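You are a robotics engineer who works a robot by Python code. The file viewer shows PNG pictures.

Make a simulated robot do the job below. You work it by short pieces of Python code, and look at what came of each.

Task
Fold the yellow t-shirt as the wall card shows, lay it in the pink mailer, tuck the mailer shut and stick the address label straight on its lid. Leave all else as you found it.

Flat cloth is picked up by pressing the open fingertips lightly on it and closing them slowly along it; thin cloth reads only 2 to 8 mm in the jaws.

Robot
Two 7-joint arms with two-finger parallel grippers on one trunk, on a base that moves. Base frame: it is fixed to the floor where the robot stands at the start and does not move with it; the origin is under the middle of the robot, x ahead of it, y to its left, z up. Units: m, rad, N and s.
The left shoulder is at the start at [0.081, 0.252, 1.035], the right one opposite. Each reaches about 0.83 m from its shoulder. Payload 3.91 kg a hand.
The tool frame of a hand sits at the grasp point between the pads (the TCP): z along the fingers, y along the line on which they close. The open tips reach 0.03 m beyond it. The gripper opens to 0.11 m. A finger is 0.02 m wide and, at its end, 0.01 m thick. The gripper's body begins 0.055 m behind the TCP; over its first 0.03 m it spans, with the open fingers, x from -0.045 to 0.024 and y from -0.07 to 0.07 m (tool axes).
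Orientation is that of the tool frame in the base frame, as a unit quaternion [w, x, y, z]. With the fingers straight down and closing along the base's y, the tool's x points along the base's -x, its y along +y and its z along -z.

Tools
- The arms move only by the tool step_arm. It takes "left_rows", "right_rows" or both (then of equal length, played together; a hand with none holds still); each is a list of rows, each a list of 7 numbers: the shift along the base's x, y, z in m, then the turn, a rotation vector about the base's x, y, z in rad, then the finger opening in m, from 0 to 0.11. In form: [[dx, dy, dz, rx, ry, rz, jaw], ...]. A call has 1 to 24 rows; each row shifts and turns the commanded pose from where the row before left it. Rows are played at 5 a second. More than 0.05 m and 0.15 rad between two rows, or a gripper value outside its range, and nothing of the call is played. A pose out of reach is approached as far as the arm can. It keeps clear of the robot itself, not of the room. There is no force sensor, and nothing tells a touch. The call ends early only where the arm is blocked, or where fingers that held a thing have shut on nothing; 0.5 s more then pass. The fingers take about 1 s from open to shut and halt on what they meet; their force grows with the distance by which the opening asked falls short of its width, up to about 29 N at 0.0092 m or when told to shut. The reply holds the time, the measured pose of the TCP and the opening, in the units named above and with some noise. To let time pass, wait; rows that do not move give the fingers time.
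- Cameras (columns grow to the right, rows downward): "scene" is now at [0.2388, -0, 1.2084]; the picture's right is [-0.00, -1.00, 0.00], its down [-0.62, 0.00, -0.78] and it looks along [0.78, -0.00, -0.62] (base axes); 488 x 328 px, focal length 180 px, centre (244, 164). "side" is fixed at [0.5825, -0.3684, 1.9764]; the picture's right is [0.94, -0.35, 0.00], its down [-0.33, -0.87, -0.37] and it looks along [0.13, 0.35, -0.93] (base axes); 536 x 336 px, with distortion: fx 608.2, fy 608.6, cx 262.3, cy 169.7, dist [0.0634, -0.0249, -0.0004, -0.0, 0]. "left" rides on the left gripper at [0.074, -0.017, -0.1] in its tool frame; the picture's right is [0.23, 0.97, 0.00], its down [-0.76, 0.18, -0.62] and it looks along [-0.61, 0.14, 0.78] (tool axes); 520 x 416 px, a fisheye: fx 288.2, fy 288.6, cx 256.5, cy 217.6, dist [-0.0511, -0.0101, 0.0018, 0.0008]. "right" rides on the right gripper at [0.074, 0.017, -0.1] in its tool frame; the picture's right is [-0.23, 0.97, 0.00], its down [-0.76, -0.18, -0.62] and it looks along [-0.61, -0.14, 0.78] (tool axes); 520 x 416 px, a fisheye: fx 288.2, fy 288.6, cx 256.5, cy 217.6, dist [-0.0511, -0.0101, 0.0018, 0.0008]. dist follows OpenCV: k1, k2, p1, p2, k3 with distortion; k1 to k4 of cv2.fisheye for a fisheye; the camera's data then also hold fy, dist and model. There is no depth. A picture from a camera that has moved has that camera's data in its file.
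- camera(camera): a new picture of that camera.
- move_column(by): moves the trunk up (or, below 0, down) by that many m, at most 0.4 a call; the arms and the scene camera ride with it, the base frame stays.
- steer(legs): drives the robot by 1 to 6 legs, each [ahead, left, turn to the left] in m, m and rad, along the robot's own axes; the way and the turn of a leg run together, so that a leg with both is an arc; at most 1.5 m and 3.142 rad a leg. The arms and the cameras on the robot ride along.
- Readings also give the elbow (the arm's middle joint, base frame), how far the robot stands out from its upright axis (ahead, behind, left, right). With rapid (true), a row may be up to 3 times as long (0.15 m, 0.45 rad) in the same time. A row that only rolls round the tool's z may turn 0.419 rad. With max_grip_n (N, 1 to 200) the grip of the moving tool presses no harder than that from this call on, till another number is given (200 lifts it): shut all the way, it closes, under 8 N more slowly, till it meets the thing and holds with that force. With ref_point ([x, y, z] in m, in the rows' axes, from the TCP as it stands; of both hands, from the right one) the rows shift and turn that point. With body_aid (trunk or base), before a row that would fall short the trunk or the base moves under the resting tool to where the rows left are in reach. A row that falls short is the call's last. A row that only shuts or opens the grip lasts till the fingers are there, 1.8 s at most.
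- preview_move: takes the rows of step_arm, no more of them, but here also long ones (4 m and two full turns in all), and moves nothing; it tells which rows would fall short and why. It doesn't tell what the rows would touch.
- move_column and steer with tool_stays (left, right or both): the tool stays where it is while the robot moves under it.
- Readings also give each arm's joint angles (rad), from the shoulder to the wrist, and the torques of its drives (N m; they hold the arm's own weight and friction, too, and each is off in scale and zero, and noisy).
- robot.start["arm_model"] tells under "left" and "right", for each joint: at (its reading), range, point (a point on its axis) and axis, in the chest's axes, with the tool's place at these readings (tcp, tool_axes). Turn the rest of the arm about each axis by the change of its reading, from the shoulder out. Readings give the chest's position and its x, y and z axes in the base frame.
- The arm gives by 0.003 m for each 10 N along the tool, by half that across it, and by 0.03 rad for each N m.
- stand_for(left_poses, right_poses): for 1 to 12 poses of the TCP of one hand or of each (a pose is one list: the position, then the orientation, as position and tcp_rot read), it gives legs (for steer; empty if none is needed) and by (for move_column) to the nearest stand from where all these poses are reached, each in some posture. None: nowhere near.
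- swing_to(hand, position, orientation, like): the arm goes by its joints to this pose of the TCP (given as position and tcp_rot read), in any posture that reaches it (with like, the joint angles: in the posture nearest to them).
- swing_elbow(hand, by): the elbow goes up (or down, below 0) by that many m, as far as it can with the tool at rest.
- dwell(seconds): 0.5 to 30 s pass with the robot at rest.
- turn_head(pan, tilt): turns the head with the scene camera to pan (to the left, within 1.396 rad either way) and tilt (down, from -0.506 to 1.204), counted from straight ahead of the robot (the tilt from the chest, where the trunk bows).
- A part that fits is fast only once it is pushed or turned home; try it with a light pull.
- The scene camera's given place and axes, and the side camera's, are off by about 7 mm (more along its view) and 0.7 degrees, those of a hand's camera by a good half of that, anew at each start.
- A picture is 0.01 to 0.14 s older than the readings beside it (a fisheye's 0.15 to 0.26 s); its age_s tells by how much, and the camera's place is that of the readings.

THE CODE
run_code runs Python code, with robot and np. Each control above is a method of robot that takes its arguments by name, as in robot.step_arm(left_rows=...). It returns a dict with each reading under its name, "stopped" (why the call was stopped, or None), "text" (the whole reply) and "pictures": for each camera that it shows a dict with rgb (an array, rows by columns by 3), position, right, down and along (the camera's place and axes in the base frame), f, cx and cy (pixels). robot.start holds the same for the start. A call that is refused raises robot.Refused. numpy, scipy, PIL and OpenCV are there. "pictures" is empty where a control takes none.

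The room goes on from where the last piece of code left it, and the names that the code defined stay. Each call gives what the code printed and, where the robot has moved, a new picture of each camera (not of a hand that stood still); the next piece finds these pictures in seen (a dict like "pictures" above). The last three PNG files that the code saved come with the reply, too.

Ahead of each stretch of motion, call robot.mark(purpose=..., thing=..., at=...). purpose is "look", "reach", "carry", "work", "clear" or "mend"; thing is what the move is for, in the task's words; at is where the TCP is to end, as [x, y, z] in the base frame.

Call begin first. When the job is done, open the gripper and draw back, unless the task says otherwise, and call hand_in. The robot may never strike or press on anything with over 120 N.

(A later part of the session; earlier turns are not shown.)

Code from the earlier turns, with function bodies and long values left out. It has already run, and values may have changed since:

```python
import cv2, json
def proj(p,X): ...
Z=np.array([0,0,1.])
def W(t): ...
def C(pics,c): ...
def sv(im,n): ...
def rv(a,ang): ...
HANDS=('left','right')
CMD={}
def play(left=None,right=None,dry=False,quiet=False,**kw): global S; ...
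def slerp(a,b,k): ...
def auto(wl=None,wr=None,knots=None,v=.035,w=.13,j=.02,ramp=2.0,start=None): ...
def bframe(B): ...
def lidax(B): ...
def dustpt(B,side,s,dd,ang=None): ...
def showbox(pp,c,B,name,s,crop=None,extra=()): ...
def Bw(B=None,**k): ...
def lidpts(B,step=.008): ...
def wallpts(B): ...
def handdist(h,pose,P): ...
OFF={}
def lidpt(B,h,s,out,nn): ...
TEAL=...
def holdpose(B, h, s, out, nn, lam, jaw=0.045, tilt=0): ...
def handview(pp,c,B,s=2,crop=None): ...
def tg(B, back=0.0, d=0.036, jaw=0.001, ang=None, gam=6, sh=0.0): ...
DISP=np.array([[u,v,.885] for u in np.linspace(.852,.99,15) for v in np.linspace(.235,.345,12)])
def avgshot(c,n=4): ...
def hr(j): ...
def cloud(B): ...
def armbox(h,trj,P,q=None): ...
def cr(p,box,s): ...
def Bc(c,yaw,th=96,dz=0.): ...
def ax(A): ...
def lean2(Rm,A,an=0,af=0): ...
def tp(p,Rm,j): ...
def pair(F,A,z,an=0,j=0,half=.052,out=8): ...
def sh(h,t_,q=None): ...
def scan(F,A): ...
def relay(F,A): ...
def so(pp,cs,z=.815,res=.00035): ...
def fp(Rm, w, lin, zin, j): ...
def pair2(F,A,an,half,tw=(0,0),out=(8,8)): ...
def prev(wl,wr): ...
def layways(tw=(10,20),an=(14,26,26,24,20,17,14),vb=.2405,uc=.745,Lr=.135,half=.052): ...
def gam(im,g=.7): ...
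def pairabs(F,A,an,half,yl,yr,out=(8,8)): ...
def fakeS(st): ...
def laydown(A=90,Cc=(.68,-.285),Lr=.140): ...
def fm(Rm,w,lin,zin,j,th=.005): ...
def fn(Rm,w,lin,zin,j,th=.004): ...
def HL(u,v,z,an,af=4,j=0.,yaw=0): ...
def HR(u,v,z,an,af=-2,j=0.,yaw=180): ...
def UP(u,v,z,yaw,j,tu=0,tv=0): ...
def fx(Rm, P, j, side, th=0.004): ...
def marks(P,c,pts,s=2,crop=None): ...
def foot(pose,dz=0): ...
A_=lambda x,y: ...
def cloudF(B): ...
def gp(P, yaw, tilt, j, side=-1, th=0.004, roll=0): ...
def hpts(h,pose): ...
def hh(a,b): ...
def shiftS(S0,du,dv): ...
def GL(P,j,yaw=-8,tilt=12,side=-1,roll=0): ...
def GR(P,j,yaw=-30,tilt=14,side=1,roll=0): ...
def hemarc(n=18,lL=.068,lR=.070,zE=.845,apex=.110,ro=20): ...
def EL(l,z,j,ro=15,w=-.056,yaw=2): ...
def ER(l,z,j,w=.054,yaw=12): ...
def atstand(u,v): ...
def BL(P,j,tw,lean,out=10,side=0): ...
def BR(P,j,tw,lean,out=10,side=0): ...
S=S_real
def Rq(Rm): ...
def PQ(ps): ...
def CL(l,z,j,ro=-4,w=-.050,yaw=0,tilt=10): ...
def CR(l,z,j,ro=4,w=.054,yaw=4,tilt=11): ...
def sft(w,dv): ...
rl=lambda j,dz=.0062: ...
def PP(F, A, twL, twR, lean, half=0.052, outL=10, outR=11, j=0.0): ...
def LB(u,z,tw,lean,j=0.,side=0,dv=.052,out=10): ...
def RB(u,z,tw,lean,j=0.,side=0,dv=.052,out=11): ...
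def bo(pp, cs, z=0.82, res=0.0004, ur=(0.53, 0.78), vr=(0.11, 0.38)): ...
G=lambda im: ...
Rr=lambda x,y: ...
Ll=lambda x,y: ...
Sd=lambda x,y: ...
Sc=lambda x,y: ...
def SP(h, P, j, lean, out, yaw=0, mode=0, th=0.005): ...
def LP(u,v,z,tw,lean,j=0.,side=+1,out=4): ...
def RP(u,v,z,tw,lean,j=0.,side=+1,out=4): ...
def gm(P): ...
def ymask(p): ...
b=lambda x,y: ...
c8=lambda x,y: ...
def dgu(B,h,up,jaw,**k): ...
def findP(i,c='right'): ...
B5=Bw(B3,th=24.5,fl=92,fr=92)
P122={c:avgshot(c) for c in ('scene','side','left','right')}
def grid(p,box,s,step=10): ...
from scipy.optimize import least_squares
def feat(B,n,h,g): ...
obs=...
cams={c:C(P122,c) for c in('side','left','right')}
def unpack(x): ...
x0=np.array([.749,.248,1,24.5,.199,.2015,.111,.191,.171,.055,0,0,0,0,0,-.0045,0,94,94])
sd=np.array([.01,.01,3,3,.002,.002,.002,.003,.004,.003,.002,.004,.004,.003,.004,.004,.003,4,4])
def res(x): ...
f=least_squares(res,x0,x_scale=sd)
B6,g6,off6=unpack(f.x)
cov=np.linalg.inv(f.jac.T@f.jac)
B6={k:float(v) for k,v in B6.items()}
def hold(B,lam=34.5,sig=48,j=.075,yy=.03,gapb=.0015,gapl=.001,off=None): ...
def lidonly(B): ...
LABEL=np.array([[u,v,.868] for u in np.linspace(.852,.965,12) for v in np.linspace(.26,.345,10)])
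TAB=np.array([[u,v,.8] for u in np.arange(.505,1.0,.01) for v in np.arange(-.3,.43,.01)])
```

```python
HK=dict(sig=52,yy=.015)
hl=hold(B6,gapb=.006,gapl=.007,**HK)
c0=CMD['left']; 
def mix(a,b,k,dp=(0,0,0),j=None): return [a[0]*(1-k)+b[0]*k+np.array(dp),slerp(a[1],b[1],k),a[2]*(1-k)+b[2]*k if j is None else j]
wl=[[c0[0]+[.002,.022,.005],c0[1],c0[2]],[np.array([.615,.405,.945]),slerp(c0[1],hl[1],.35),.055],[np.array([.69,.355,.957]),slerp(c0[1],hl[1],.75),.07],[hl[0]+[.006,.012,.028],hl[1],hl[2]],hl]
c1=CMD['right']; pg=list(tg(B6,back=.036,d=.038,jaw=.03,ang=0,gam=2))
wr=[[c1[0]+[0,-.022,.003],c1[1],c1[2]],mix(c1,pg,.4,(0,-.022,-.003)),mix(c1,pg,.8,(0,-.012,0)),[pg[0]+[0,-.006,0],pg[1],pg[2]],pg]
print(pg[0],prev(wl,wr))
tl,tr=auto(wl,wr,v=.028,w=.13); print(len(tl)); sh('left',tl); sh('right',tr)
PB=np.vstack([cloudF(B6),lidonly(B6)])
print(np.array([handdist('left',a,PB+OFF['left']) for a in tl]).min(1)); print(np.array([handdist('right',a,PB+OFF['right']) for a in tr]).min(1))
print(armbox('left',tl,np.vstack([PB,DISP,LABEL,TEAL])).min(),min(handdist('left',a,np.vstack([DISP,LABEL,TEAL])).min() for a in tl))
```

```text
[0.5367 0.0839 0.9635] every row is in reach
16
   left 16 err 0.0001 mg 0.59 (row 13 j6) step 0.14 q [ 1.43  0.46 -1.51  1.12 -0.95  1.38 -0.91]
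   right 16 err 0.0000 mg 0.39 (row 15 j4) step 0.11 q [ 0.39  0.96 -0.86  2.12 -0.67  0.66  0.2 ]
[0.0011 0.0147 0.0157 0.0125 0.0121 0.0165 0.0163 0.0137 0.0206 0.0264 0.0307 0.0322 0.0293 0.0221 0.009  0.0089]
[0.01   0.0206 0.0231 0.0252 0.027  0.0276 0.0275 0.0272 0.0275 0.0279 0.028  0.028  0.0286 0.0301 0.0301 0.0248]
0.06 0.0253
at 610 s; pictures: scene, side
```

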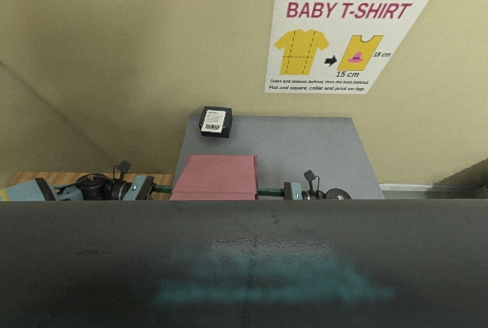

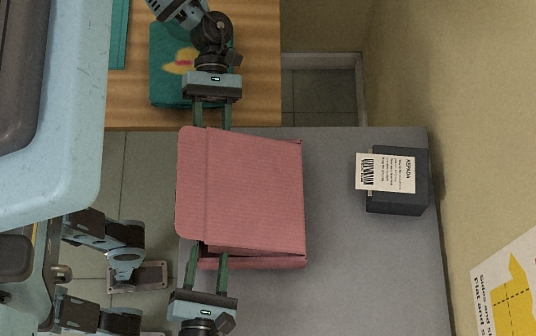

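```python
wl=[[c0[0]+[.002,.024,.005],c0[1],c0[2]],[np.array([.615,.413,.948]),slerp(c0[1],hl[1],.35),.055],[np.array([.692,.358,.965]),slerp(c0[1],hl[1],.75),.07],[hl[0]+[.006,.012,.028],hl[1],hl[2]],hl]
tl,tr=auto(wl,wr,v=.026,w=.12)
dl=np.array([handdist('left',a,PB+OFF['left']) for a in tl]).min(1); print(dl)
robot.mark(purpose='reach',thing='pink mailer, hinge (to hold it) and tuck flap',at=[float(x) for x in W(pg[0])])
play(tl,tr)
P123={c:avgshot(c) for c in ('scene','side','left','right')}
sv(np.hstack([G(handview(P123,'left',B6,2,crop=(60,0,460,340))),G(handview(P123,'right',B6,2,crop=(60,0,460,340)))]),'a.png')
showbox(P123,'side',B6,'b.png',4,crop=(150,70,400,310))
```

```text
[0.0009 0.0142 0.0203 0.0195 0.0195 0.0236 0.0256 0.0227 0.0242 0.0318 0.0362 0.038  0.0364 0.0303 0.021  0.0088 0.0089]
left [0.7404 0.277  0.9065] off [-0.3  0.7  1. ] rot [-0.1 -0.1 -0.2] gap 0.0745 q [ 1.43  0.47 -1.51  1.12 -0.96  1.38 -0.9 ] tau [17.9, 0.66, 7.05, 0.02, 0.75, 0.07, -0.13] elb [0.57 0.55 1.11]
right [0.5364 0.0852 0.9633] off [-0.3  1.3 -0.2] rot [-0.3 -0.3  0.2] gap 0.0319 q [ 0.4   0.96 -0.86  2.13 -0.68  0.66  0.2 ] tau [7.53, 8.1, 2.1, 4.9, 0.43, 0.14, 0.04] elb [ 0.36 -0.34  1.02]
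at 614 s; pictures: scene, right, left, side, a.png, b.png
```

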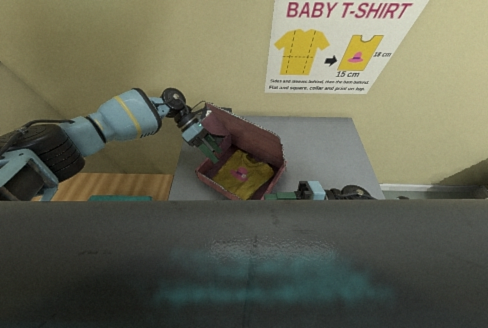

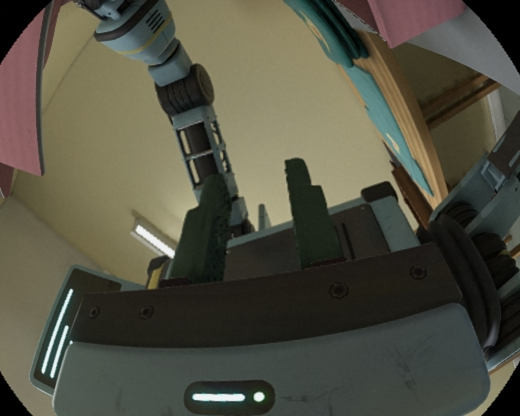

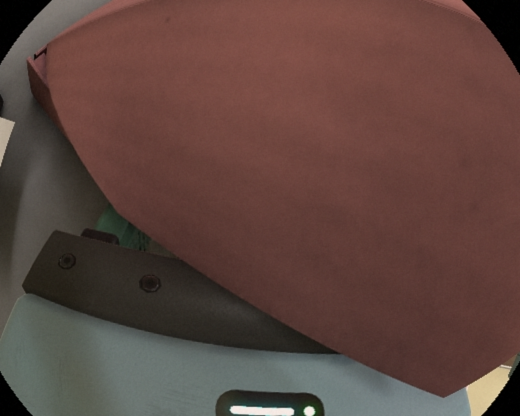

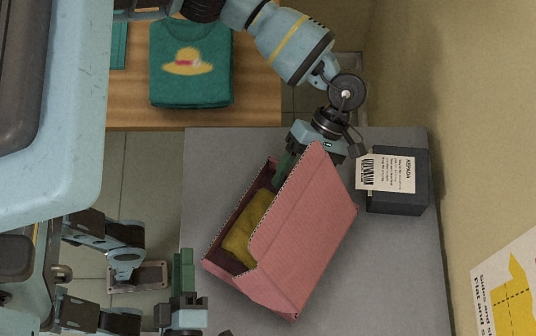

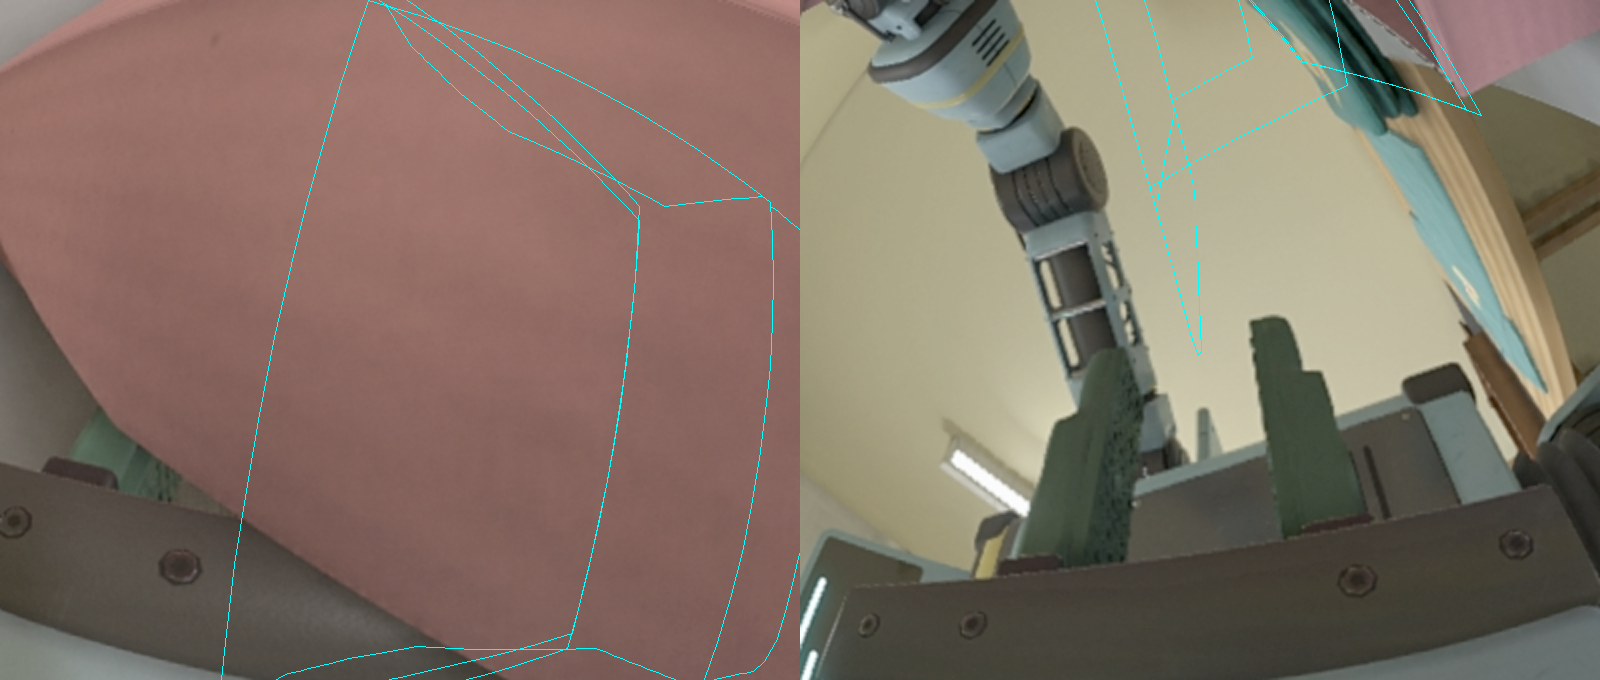

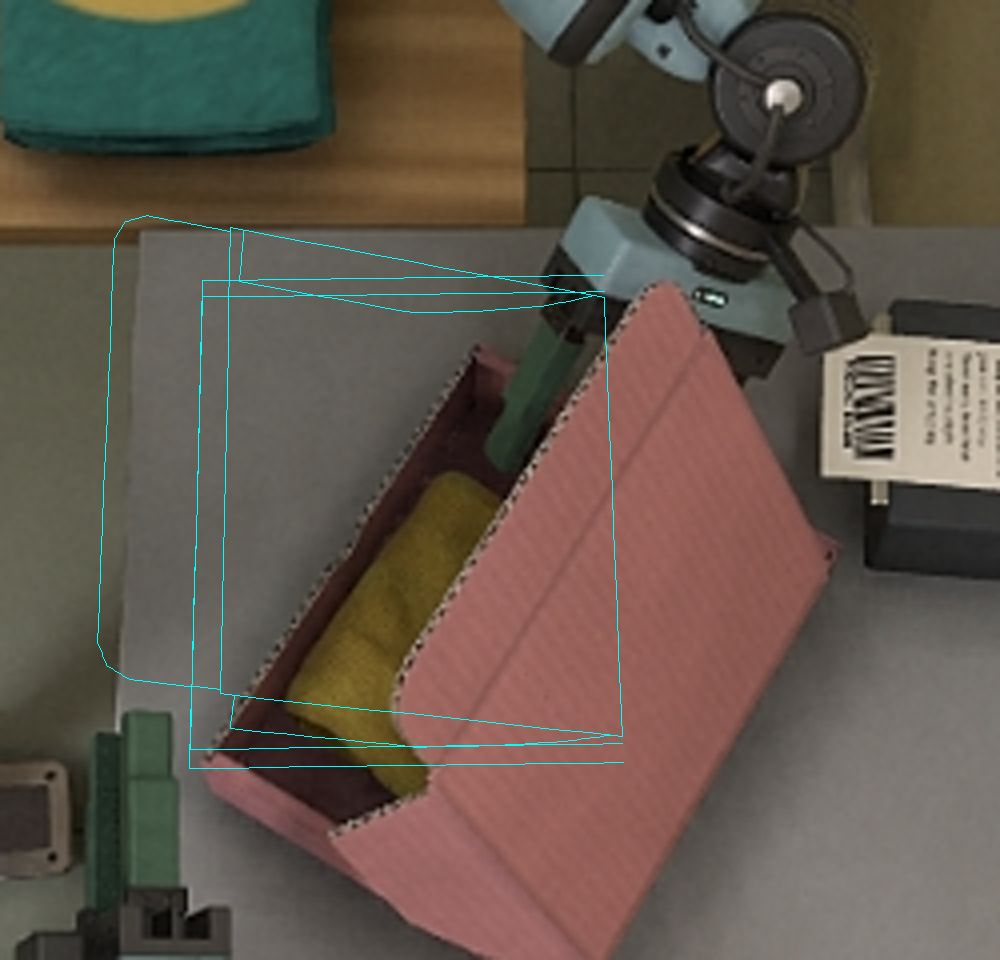

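```python
sv(grid(P123['side'],(190,110,380,330),5),'a.png')
sv(grid(P123['scene'],(165,85,325,215),7),'b.png')
sv(np.hstack([G(cr(P123['left'],(0,0,520,416),1)),G(cr(P123['right'],(0,0,520,416),1))]),'c.png')
print(S['left_joint torques'],S['right_joint torques'])
```

```text
[17.9, 0.66, 7.05, 0.02, 0.75, 0.07, -0.13] [7.53, 8.1, 2.1, 4.9, 0.43, 0.14, 0.04]
at 614 s; pictures: a.png, b.png, c.png
```

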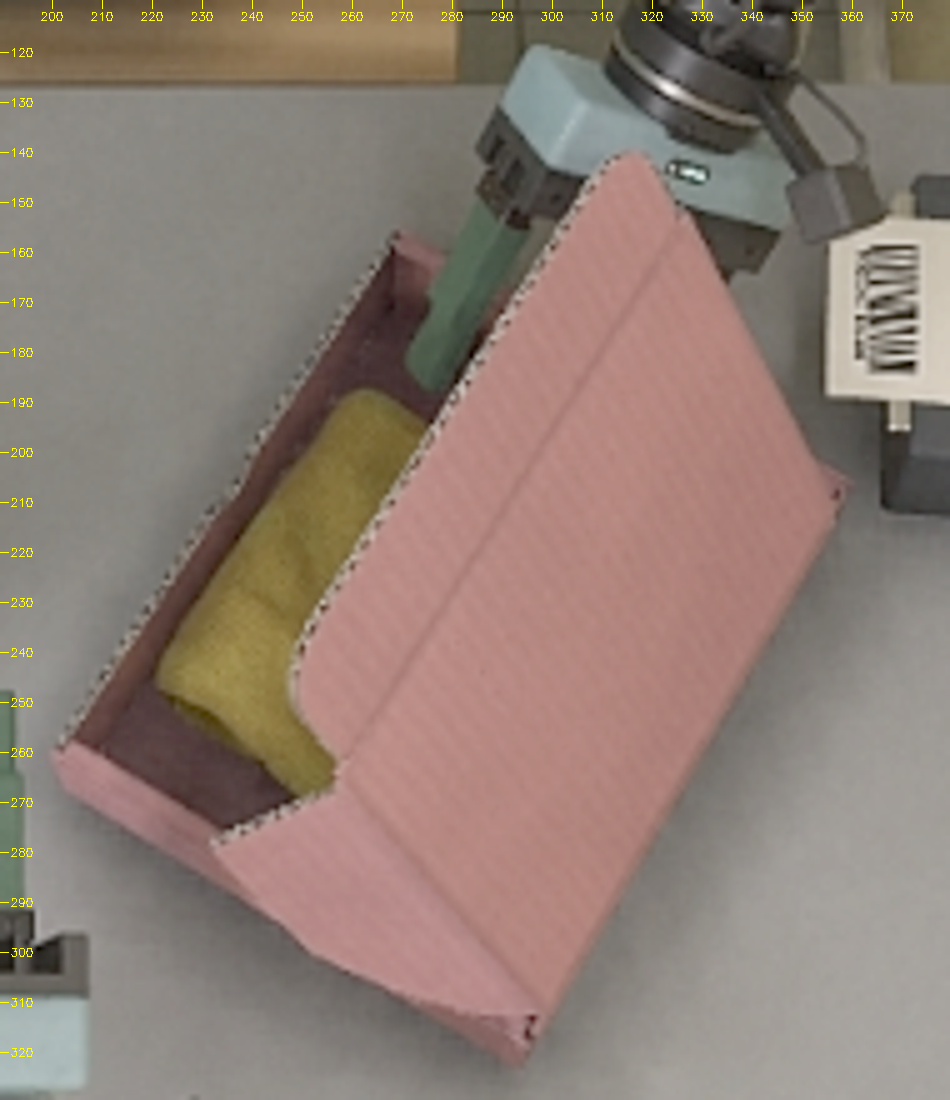

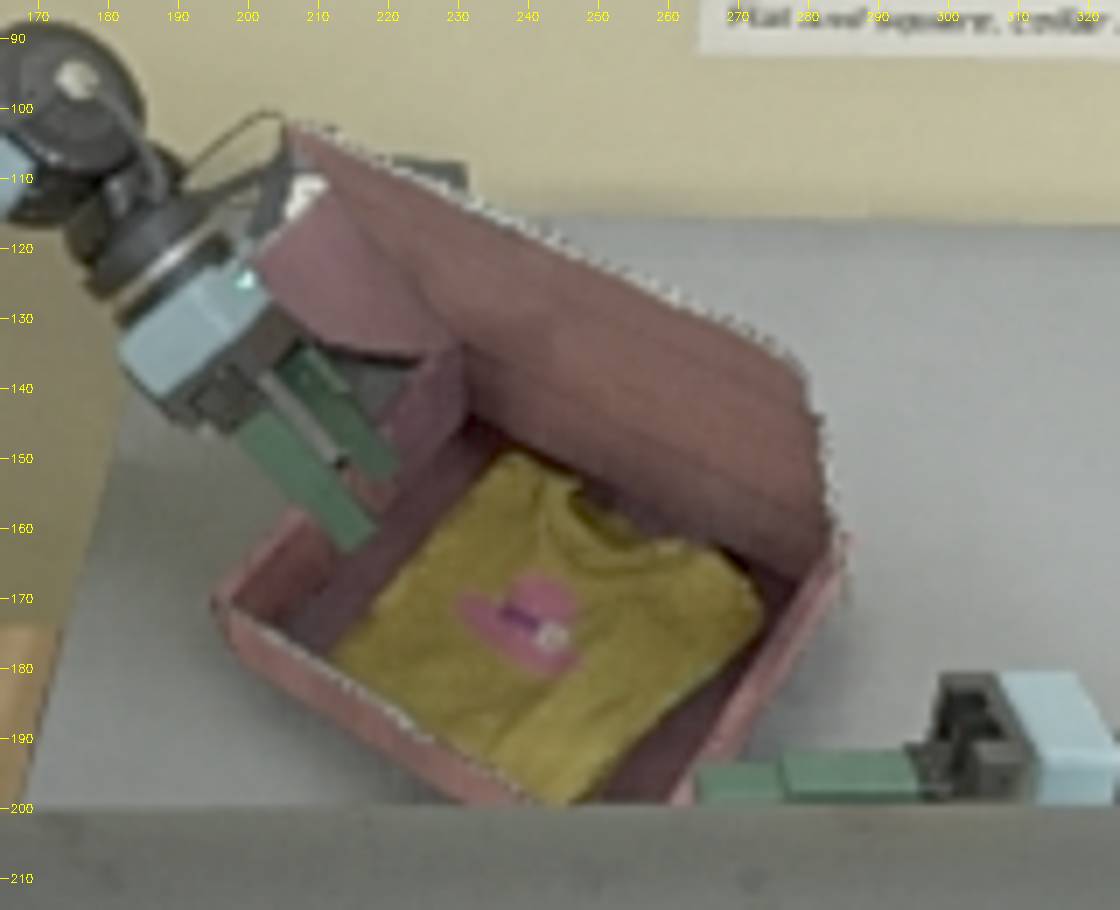

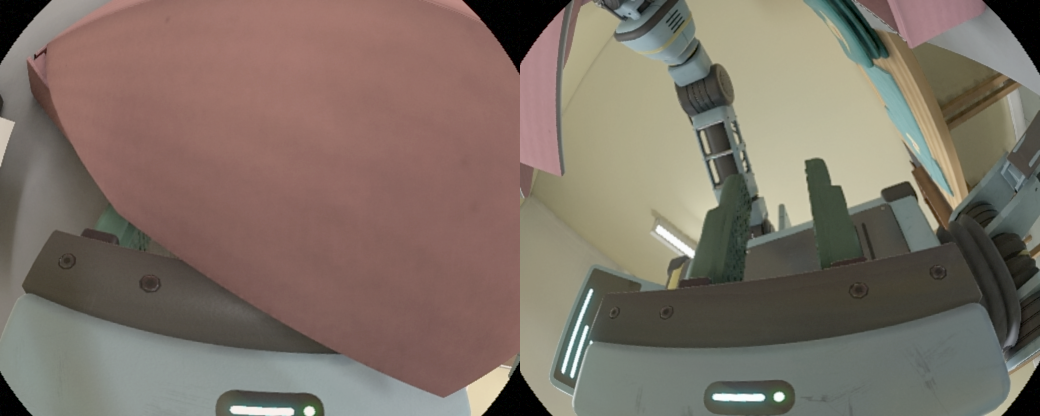

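```python
def fitbox(P,obs,B0,free=('u','v','yaw','th','fl','fr'),offs=(),sds=None,verbose=True):
    cams={c:C(P,c) for c in set(o[0] for o in obs)}; SD=dict(u=.1,v=.1,yaw=40,th=30,fl=25,fr=25,ft=40,z=.003,t=.002); SD.update(sds or {})
    x0=np.r_[[B0[k] for k in free],np.ravel([OFF[h] for h in offs])]; sd=np.r_[[SD[k] for k in free],[.003]*(3*len(offs))]
    def un(x):
        B=Bw(B0,**{k:float(a) for k,a in zip(free,x)}); off={'side':np.zeros(3),'scene':np.zeros(3),**OFF}
        for i,h in enumerate(offs): off[h]=x[len(free)+3*i:len(free)+3*i+3]
        return B,off
    def res(x):
        B,off=un(x); return np.r_[np.ravel([(proj(cams[c],W((feat(B,n,h,g6) if isinstance(n,str) else n(B))+off[c]))-np.array(px))/{'side':.7,'scene':1.}.get(c,2.) for c,n,h,px in obs]),(x-x0)/sd]
    f=least_squares(res,x0,x_scale=sd); B,off=un(f.x)
    if verbose: print({k:round(B[k],4) for k in free},{h:off[h].round(4) for h in offs},res(f.x)[:2*len(obs)].reshape(-1,2).round(1).tolist())
    return B,off
ob=[('side','fout','left',(269,155.5)),('side','fout','right',(200.5,260)),('side','bout','left',(359.5,206)),('side','bout','right',(296,318)),('side','crease','left',(326,152)),('side','crease','right',(258,264)),('side','dlow','right',(232,278.5)),
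('scene','fout','left',(195,170.5)),('scene','dlow','left',(201,121)),('left','dlow','left',(444,397))]
B7,_=fitbox(P123,ob,Bw(B6,u=.8,v=.12,yaw=-30,th=55,fl=60,fr=60))
showbox(P123,'side',B7,'a.png',4,crop=(170,100,400,336)); sv(G(handview(P123,'left',B7,2)),'b.png')
Pk,Pd=lidpts(B7,.004); print(handdist('left',CMD['left'],Pk),handdist('left',CMD['left'],Pd['left']),handdist('left',CMD['left'],wallpts(B7)))
o,Rb=bframe(B7); print([ (o+Rb@[x,y,0]).round(3) for x in(0,-.2015) for y in(.1245,-.1245)]); print([((f_-o)@Rb).round(3) for f_ in foot(CMD['left'])])
```

```text
{'u': 0.7946, 'v': 0.1291, 'yaw': -30.6003, 'th': 64.033, 'fl': 60.2405, 'fr': 53.676} {} [[1.1, -0.4], [1.1, 1.0], [1.8, -0.9], [0.6, 0.8], [0.2, -1.4], [-2.0, 0.5], [-1.1, -0.0], [-0.2, -0.7], [-2.1, 3.2], [2.2, 0.8]]
[0.0778 0.0576 0.0423 0.0168] [ 0.0359  0.0055 -0.005   0.0168] [0.058  0.0007 0.0599 0.1188]
[array([0.858, 0.236, 0.864]), array([0.731, 0.022, 0.864]), array([0.685, 0.339, 0.864]), array([0.558, 0.124, 0.864])]
[array([[-0.156,  0.065,  0.038],
       [-0.142,  0.055,  0.048],
       [-0.149,  0.051,  0.054],
       [-0.163,  0.061,  0.044],
       [-0.156,  0.065,  0.038]]), array([[-0.104,  0.098, -0.004],
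       [-0.09 ,  0.088,  0.006],
       [-0.083,  0.092,  0.   ],
       [-0.097,  0.102, -0.01 ],
       [-0.104,  0.098, -0.004]])]
at 614 s; pictures: a.png, b.png
```

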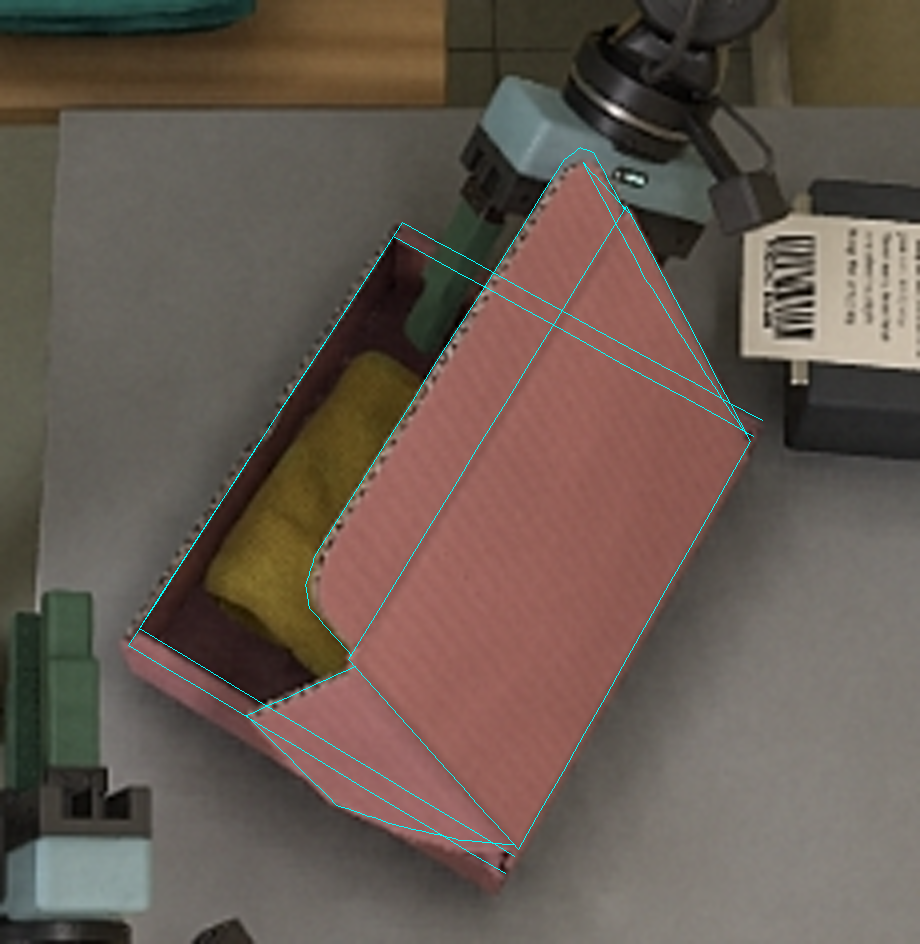

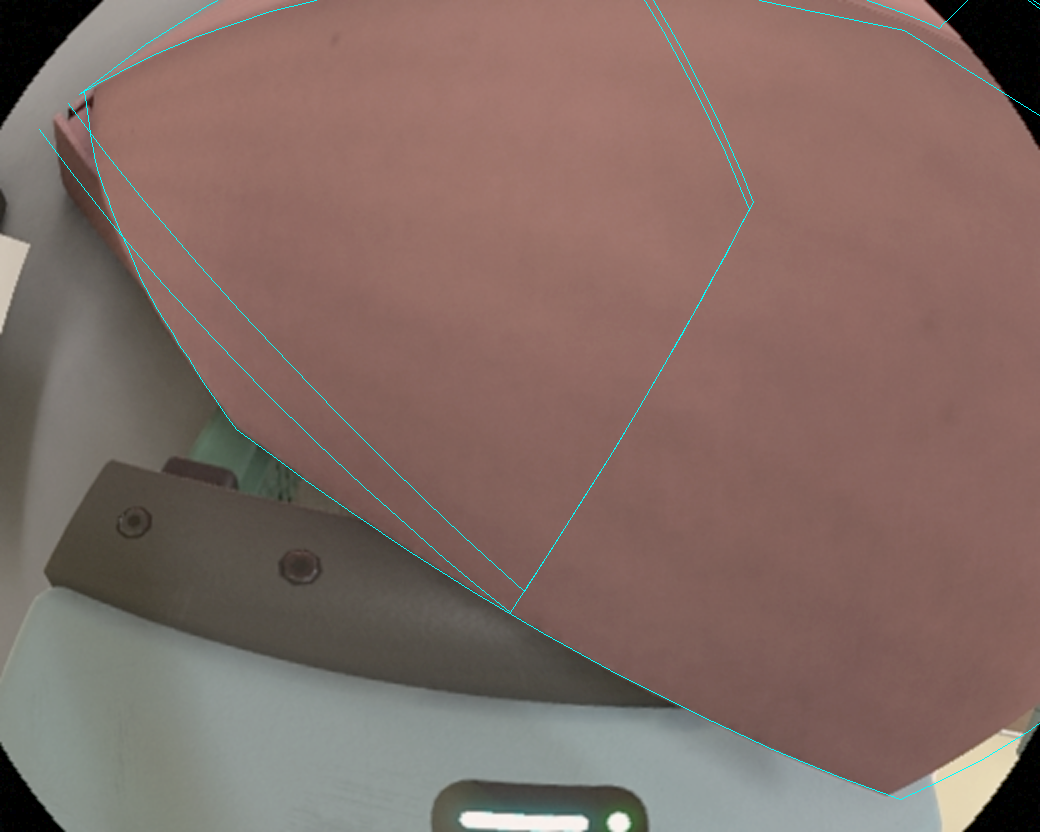

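```python
o,Rb=bframe(B7); c0=CMD['left']
print('cam',((c0[0]+c0[1]@[.08,-.017,-.108]-o)@Rb).round(3),'tcp',((c0[0]-o)@Rb).round(3))
def hookpose(Rm,pt,j=.075):  # far finger's tip centre at pt
    return [np.array(pt)-Rm@np.array([0,-j/2-.005,.03]),Rm,j]
Rh=rv([1,0,0],np.radians(4))@c0[1]
def bx(B,p): o_,R_=bframe(B); return o_+R_@np.array(p)
print(((c0[0]+c0[1]@[0,-.0425,.03]-o)@Rb).round(3))
for ang in(-6,0,6):
    Rh=rv(Rb[:,0],np.radians(ang))@c0[1]
    wl=[hookpose(slerp(c0[1],Rh,.3),bx(B7,[-.115,.096,.002])),hookpose(slerp(c0[1],Rh,.7),bx(B7,[-.15,.092,-.004])),hookpose(Rh,bx(B7,[-.182,.088,-.011]))]
    tl,_=auto(wl,None,v=.012)
    print(ang,(Rb.T@Rh[:,2]).round(2))
    for Bx_ in(B7,Bw(B7,th=58,fl=54)):
        Pk,Pd=lidpts(Bx_,.004); print(np.array([handdist('left',a,np.vstack([Pk,Pd['left']])) for a in tl]).T.round(3)[1:])
    print('wall',np.array([handdist('left',a,wallpts(B7))[1] for a in tl]))
print([((f_-o)@Rb).round(3) for f_ in foot(wl[-1])][1])
```

```text
cam [-0.047  0.15   0.143] tcp [-0.121  0.099  0.041]
[-0.093  0.095 -0.002]
-6 [-0.05 -0.82 -0.57]
[[ 0.008  0.014  0.022  0.032  0.041  0.051  0.06   0.07   0.079  0.083]
 [-0.004 -0.001  0.007  0.015  0.023  0.031  0.038  0.046  0.052  0.055]
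 [ 0.016  0.015  0.012  0.007  0.003 -0.003 -0.007 -0.007 -0.003 -0.   ]]
[[ 0.001  0.007  0.015  0.024  0.033  0.042  0.052  0.062  0.07   0.074]
 [-0.009 -0.004  0.003  0.002  0.009  0.018  0.026  0.034  0.041  0.044]
 [ 0.025  0.023  0.019  0.014  0.008  0.002 -0.003 -0.009 -0.011 -0.01 ]]
wall [ 0.0014  0.0023  0.0025  0.0023  0.0008 -0.0011 -0.0033 -0.0048 -0.0056 -0.0061]
0 [-0.05 -0.76 -0.65]
[[ 0.008  0.014  0.021  0.03   0.039  0.048  0.057  0.067  0.075  0.079]
 [-0.004 -0.003  0.004  0.011  0.018  0.024  0.031  0.038  0.044  0.047]
 [ 0.016  0.013  0.008  0.002 -0.004 -0.01  -0.016 -0.018 -0.012 -0.008]]
[[ 0.001  0.006  0.014  0.022  0.03   0.039  0.048  0.057  0.065  0.07 ]
 [-0.01  -0.005  0.    -0.001  0.004  0.012  0.019  0.027  0.033  0.036]
 [ 0.024  0.021  0.016  0.01   0.002 -0.004 -0.011 -0.016 -0.015 -0.012]]
wall [ 0.0015  0.0027  0.0032  0.0033  0.0021 -0.0003 -0.0025 -0.0031 -0.0036 -0.004 ]
6 [-0.05 -0.69 -0.73]
[[ 0.008  0.013  0.02   0.028  0.036  0.044  0.054  0.063  0.071  0.075]
 [-0.004 -0.004  0.001  0.006  0.012  0.018  0.024  0.031  0.036  0.039]
 [ 0.015  0.01   0.004 -0.003 -0.011 -0.018 -0.023 -0.014 -0.008 -0.004]]
[[ 0.     0.005  0.012  0.019  0.027  0.035  0.044  0.054  0.062  0.066]
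 [-0.01  -0.006 -0.002 -0.004 -0.001  0.006  0.012  0.019  0.025  0.028]
 [ 0.024  0.019  0.012  0.005 -0.004 -0.012 -0.02  -0.02  -0.012 -0.008]]
wall [ 0.0017  0.0031  0.0038  0.0042  0.0031  0.0006 -0.0015 -0.0014 -0.0016 -0.002 ]
[[-0.193  0.091 -0.013]
 [-0.178  0.08  -0.004]
 [-0.171  0.085 -0.009]
 [-0.186  0.096 -0.018]
 [-0.193  0.091 -0.013]]
at 614 s; pictures: none, as the robot has not moved
```

```python
def corner(B,s=.155,out=-.003,nn=.036,beta=30,j=.047):
    o,e,y,n=lidax(B); b=np.radians(beta); z=np.cos(b)*y+np.sin(b)*n; x=-e; Rm=np.array([x,np.cross(z,x),z]).T
    return [lidpt(B,'right',s,out,nn)-Rm@np.array([0,j/2,.03])+OFF['right'],Rm,j]
B8=Bw(B7,th=61,fl=55,fr=54)
pl=list(holdpose(B8,'left',.150,.052,.040,66,jaw=.045,tilt=0)); pr=corner(B8,out=.052,nn=.034,j=.058)
o,Rb=bframe(B7); c0=CMD['left']; c1=CMD['right']
print('pl',pl[0],pl[1][:,2].round(2),'pr',pr[0],pr[1][:,2].round(2))
wl=[[c0[0]+Rb@[-.004,.022,.016],c0[1],.075],mix(c0,pl,.35,Rb@[-.012,.036,.012],.065),mix(c0,pl,.72,Rb@[-.01,.026,.003],.05),pl]
wr=[mix(c1,pr,.1,(-.004,-.03,0)),mix(c1,pr,.4,(-.008,-.045,0)),mix(c1,pr,.78,(-.004,-.028,0)),pr]
print(prev(wl,wr))
tl,tr=auto(wl,wr,v=.016,w=.09); print(len(tl)); sh('left',tl); sh('right',tr)
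for Bx_ in(B7,Bw(B7,th=58,fl=52,fr=52)):
    P_=np.vstack([cloudF(Bx_),lidonly(Bx_)])
    print(np.array([handdist('left',a,P_+OFF['left']) for a in tl]).T.round(3)); print(np.array([handdist('right',a,P_+OFF['right']) for a in tr]).min(1).round(3))
print(armbox('left',tl,np.vstack([P_,DISP,LABEL,TEAL])).min(),min(handdist('left',a,np.vstack([DISP,LABEL,TEAL])).min() for a in tl))
```

```text
pl [0.7808 0.3485 1.0072] [-0.29 -0.89 -0.35] pr [0.6445 0.0085 1.0004] [ 0.06  0.97 -0.24]
every row is in reach
13
   left 13 err 0.0001 mg 0.48 (row 8 j6) step 0.05 q [ 1.43  0.64 -1.35  1.07 -0.61  1.46 -0.68]
   right 13 err 0.0000 mg 0.38 (row 1 j4) step 0.15 q [ 0.81  1.17 -0.98  2.04 -0.67  0.66  1.17]
[[ 0.034  0.031  0.028  0.03   0.033  0.035  0.034  0.031  0.026  0.018  0.014  0.017  0.019]
 [-0.001 -0.002  0.003  0.014  0.021  0.025  0.027  0.029  0.031  0.03   0.028  0.026  0.025]
 [-0.002  0.004  0.009  0.017  0.028  0.043  0.058  0.071  0.083  0.091  0.096  0.098  0.098]
 [ 0.02   0.027  0.036  0.05   0.065  0.08   0.096  0.11   0.123  0.133  0.14   0.145  0.146]]
[0.048 0.056 0.054 0.048 0.043 0.035 0.027 0.025 0.028 0.031 0.03  0.024 0.02 ]
[[ 0.029  0.023  0.016  0.016  0.019  0.021  0.02   0.016  0.012  0.008  0.013  0.017  0.019]
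 [-0.001 -0.002  0.003  0.01   0.014  0.018  0.018  0.019  0.021  0.022  0.022  0.02   0.018]
 [-0.009 -0.007 -0.004  0.006  0.022  0.038  0.054  0.068  0.08   0.089  0.093  0.094  0.094]
 [ 0.029  0.035  0.044  0.057  0.071  0.085  0.1    0.113  0.125  0.135  0.142  0.147  0.148]]
[0.048 0.046 0.043 0.039 0.033 0.028 0.028 0.031 0.036 0.039 0.033 0.027 0.024]
0.012 0.0444
at 614 s; pictures: scene, side
```

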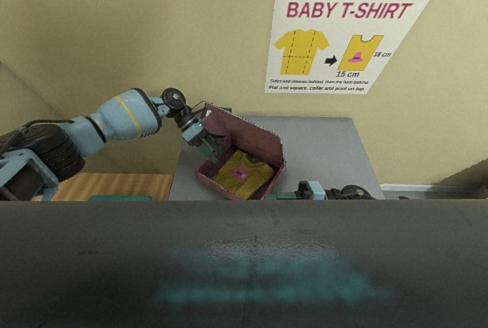

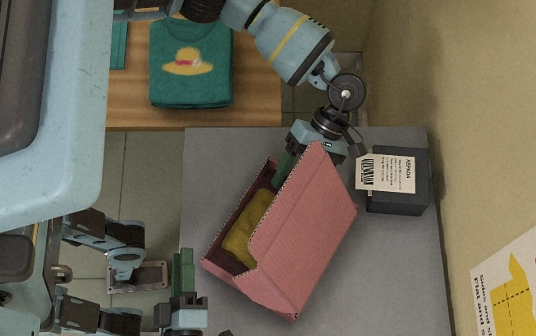

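```python
wl=[[c0[0]+Rb@[-.011,.019,.019],c0[1],.075],mix(c0,pl,.35,Rb@[-.016,.040,.012],.065),mix(c0,pl,.70,Rb@[-.012,.036,.002],.05),pl]
tl,tr=auto(wl,wr,v=.015,w=.085); print(len(tl),prev(wl,wr))
ok=True
for Bx_ in(B7,Bw(B7,th=58,fl=52,fr=52)):
    P_=np.vstack([cloudF(Bx_),lidonly(Bx_)]); d=np.array([handdist('left',a,P_+OFF['left']) for a in tl]); print(d.T.round(3)); ok&=d[4:].min()>.008
if ok:
    robot.mark(purpose='mend',thing='pink mailer, lid that rose again',at=[float(x) for x in W(pl[0])])
    play(tl,tr)
    P124={c:avgshot(c) for c in ('scene','side','left','right')}
    sv(np.hstack([G(handview(P124,'left',B8,2,crop=(0,0,400,340))),G(handview(P124,'right',B8,2,crop=(60,0,460,340)))]),'a.png')
    showbox(P124,'side',B8,'b.png',4,crop=(170,100,400,336))
```

```text
14 every row is in reach
[[ 0.036  0.034  0.033  0.034  0.038  0.04   0.04   0.038  0.034  0.029  0.023  0.018  0.018  0.019]
 [-0.     0.001  0.004  0.011  0.023  0.028  0.03   0.033  0.037  0.04   0.038  0.034  0.028  0.025]
 [-0.002  0.004  0.009  0.017  0.027  0.039  0.053  0.067  0.081  0.092  0.099  0.101  0.1    0.098]
 [ 0.019  0.023  0.03   0.04   0.054  0.07   0.086  0.102  0.118  0.132  0.14   0.145  0.146  0.146]]
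[[ 0.03   0.026  0.022  0.023  0.025  0.026  0.026  0.023  0.02   0.014  0.012  0.016  0.018  0.019]
 [-0.     0.001  0.004  0.011  0.016  0.021  0.023  0.023  0.027  0.03   0.03   0.027  0.022  0.018]
 [-0.009 -0.007 -0.003  0.003  0.017  0.032  0.047  0.062  0.077  0.089  0.096  0.098  0.096  0.094]
 [ 0.028  0.032  0.038  0.048  0.061  0.075  0.09   0.105  0.12   0.133  0.142  0.146  0.148  0.148]]
left [0.7804 0.3496 1.0081] off [-0.4  1.2  0.9] rot [-0.2 -0.1  0.1] gap 0.0456 q [ 1.43  0.64 -1.35  1.07 -0.61  1.46 -0.69] tau [18.97, 2.02, 6.72, 0.23, 1.07, -0.08, -0.14] elb [0.54 0.6  1.13]
right [0.6437 0.0102 0.9998] off [-0.8  1.7 -0.6] rot [-0.2 -0.3  0.1] gap 0.0578 q [ 0.82  1.16 -0.99  2.04 -0.68  0.66  1.18] tau [12.19, 9.22, 3.94, 2.93, 0.53, -0.2, 0.04] elb [ 0.41 -0.38  1.11]
at 617 s; pictures: scene, right, left, side, a.png, b.png
```

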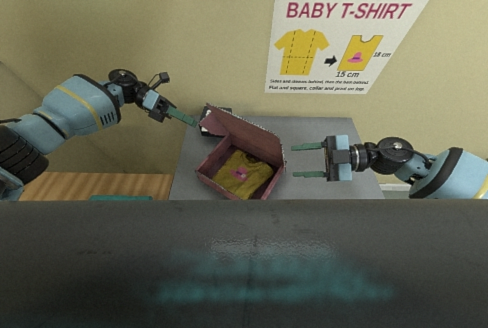

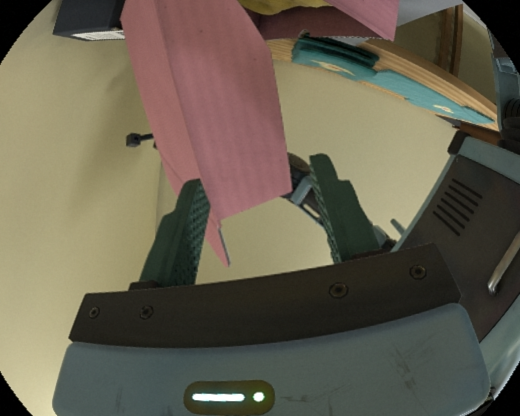

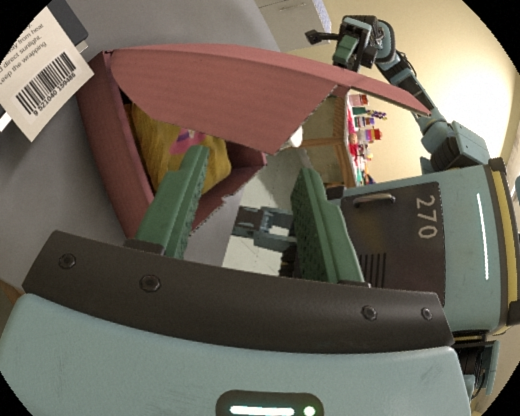

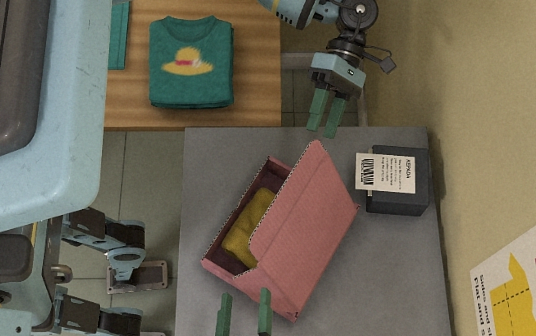

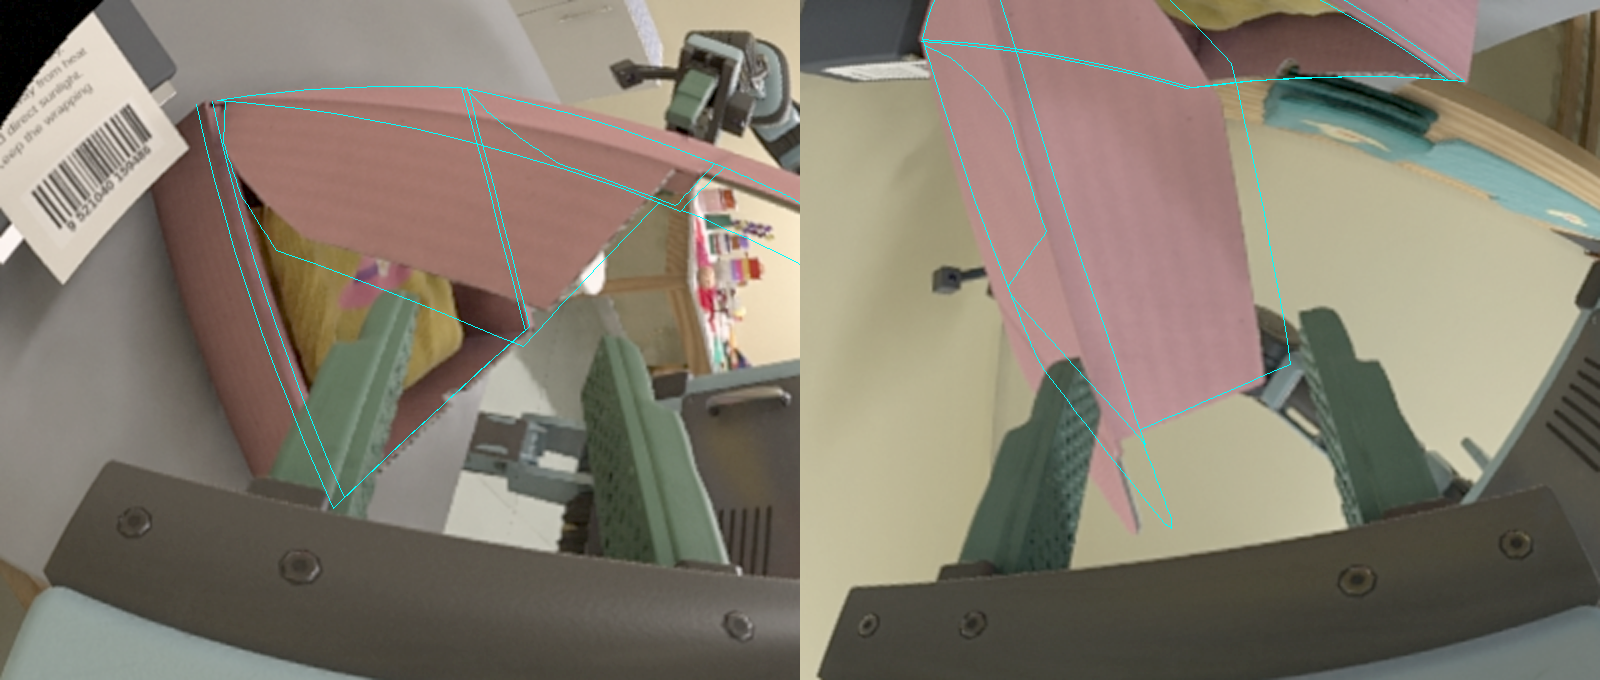

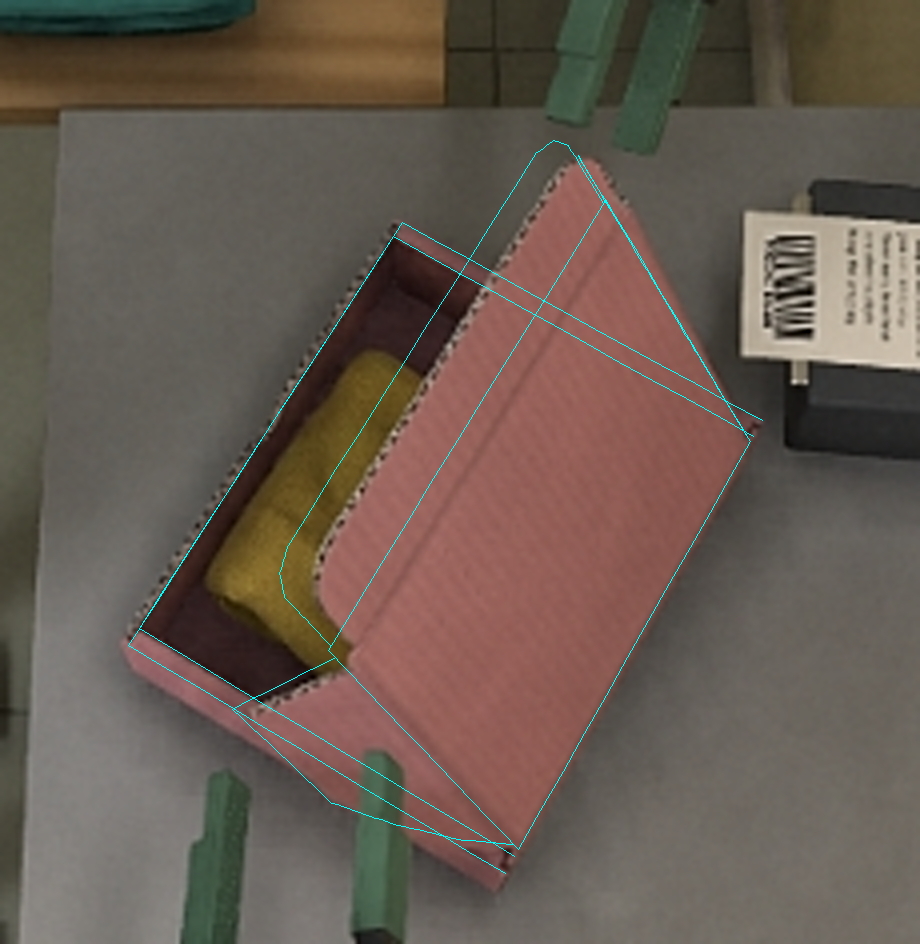

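```python
sv(np.hstack([grid(P124['left'],(90,30,370,200),3),np.pad(grid(P124['right'],(190,150,310,277),4),((0,2),(0,0),(0,0)))]),'a.png')
ob=[('side','fout','left',(269,155.5)),('side','fout','right',(200.5,260)),('side','bout','left',(359.5,206)),('side','bout','right',(296,318)),('side','crease','left',(326,152)),('side','crease','right',(258,264)),('side','dlow','right',(232,278.5)),
('left','dlow','left',(275.5,155)),('left','dtop','left',(336,84)),('left','hinge','left',(110,50)),('right','dlow','right',(291,190)),('right','dtop','right',(221,219)),('right','fout','left',(393,40)),('right','bout','left',(122,19))]
B9,off9=fitbox(P124,ob,B7,offs=HANDS); print(OFF)
```

```text
{'u': 0.7903, 'v': 0.1341, 'yaw': -27.8869, 'th': 67.7156, 'fl': 50.2227, 'fr': 61.9544} {'left': array([ 0.0025, -0.0037,  0.0007]), 'right': array([-0.0191, -0.0071, -0.0109])} [[-9.1, -0.2], [-2.1, 5.7], [-5.6, -6.6], [1.3, -1.0], [0.1, -2.1], [5.9, 5.5], [4.6, -1.4], [1.1, -0.5], [0.4, -1.6], [-1.0, 4.1], [11.3, 0.3], [6.4, 2.3], [-58.7, 1.1], [9.5, -2.6]]
{'left': array([-0.0001, -0.0006,  0.003 ]), 'right': array([-0.0006, -0.0049, -0.0022])}
at 617 s; pictures: a.png
```

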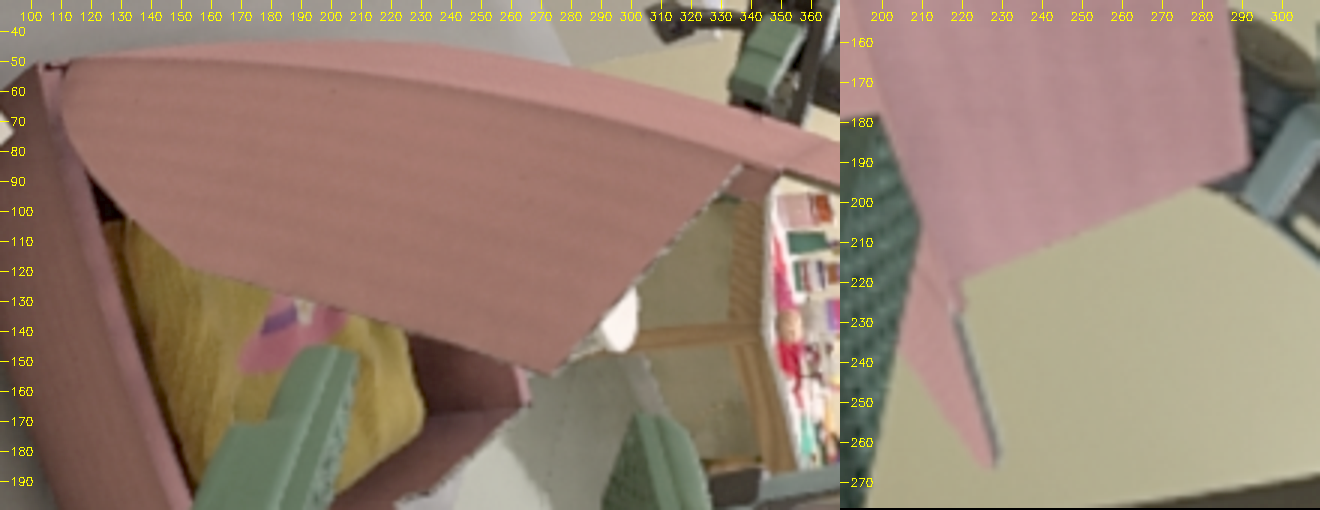

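```python
ob[-2]=('right','fout','right',(393,40)); ob[7]=('left','dlow','left',(274,155)); ob[8]=('left','dtop','left',(337,84.5)); ob[9]=('left','hinge','left',(112,50)); ob[10]=('right','dlow','right',(292,190.5)); ob[11]=('right','dtop','right',(220,219.5))
ob+=[('right','crease','right',(221,226)),('left','crease','left',(349,87))]
B9,off9=fitbox(P124,ob,B7,offs=HANDS)
for h in HANDS: OFF[h]=off9[h].copy()
sv(np.hstack([G(handview(P124,'left',B9,2,crop=(60,0,460,340))),G(handview(P124,'right',B9,2,crop=(60,0,460,340)))]),'a.png')
```

```text
{'u': 0.7934, 'v': 0.1295, 'yaw': -30.5823, 'th': 64.8126, 'fl': 52.2845, 'fr': 53.8059} {'left': array([-0.0013, -0.0023,  0.0044]), 'right': array([-0.0014, -0.0023, -0.0031])} [[0.1, -0.6], [0.2, 0.7], [0.8, -1.2], [-0.3, 0.5], [1.0, -1.2], [-1.1, 1.1], [-0.8, 0.1], [-0.2, 0.2], [0.0, 0.3], [-0.3, 0.1], [0.8, -0.2], [-0.2, -0.1], [0.1, -0.1], [0.0, 0.1], [-0.9, 0.6], [0.2, -0.4]]
at 617 s; pictures: a.png
```

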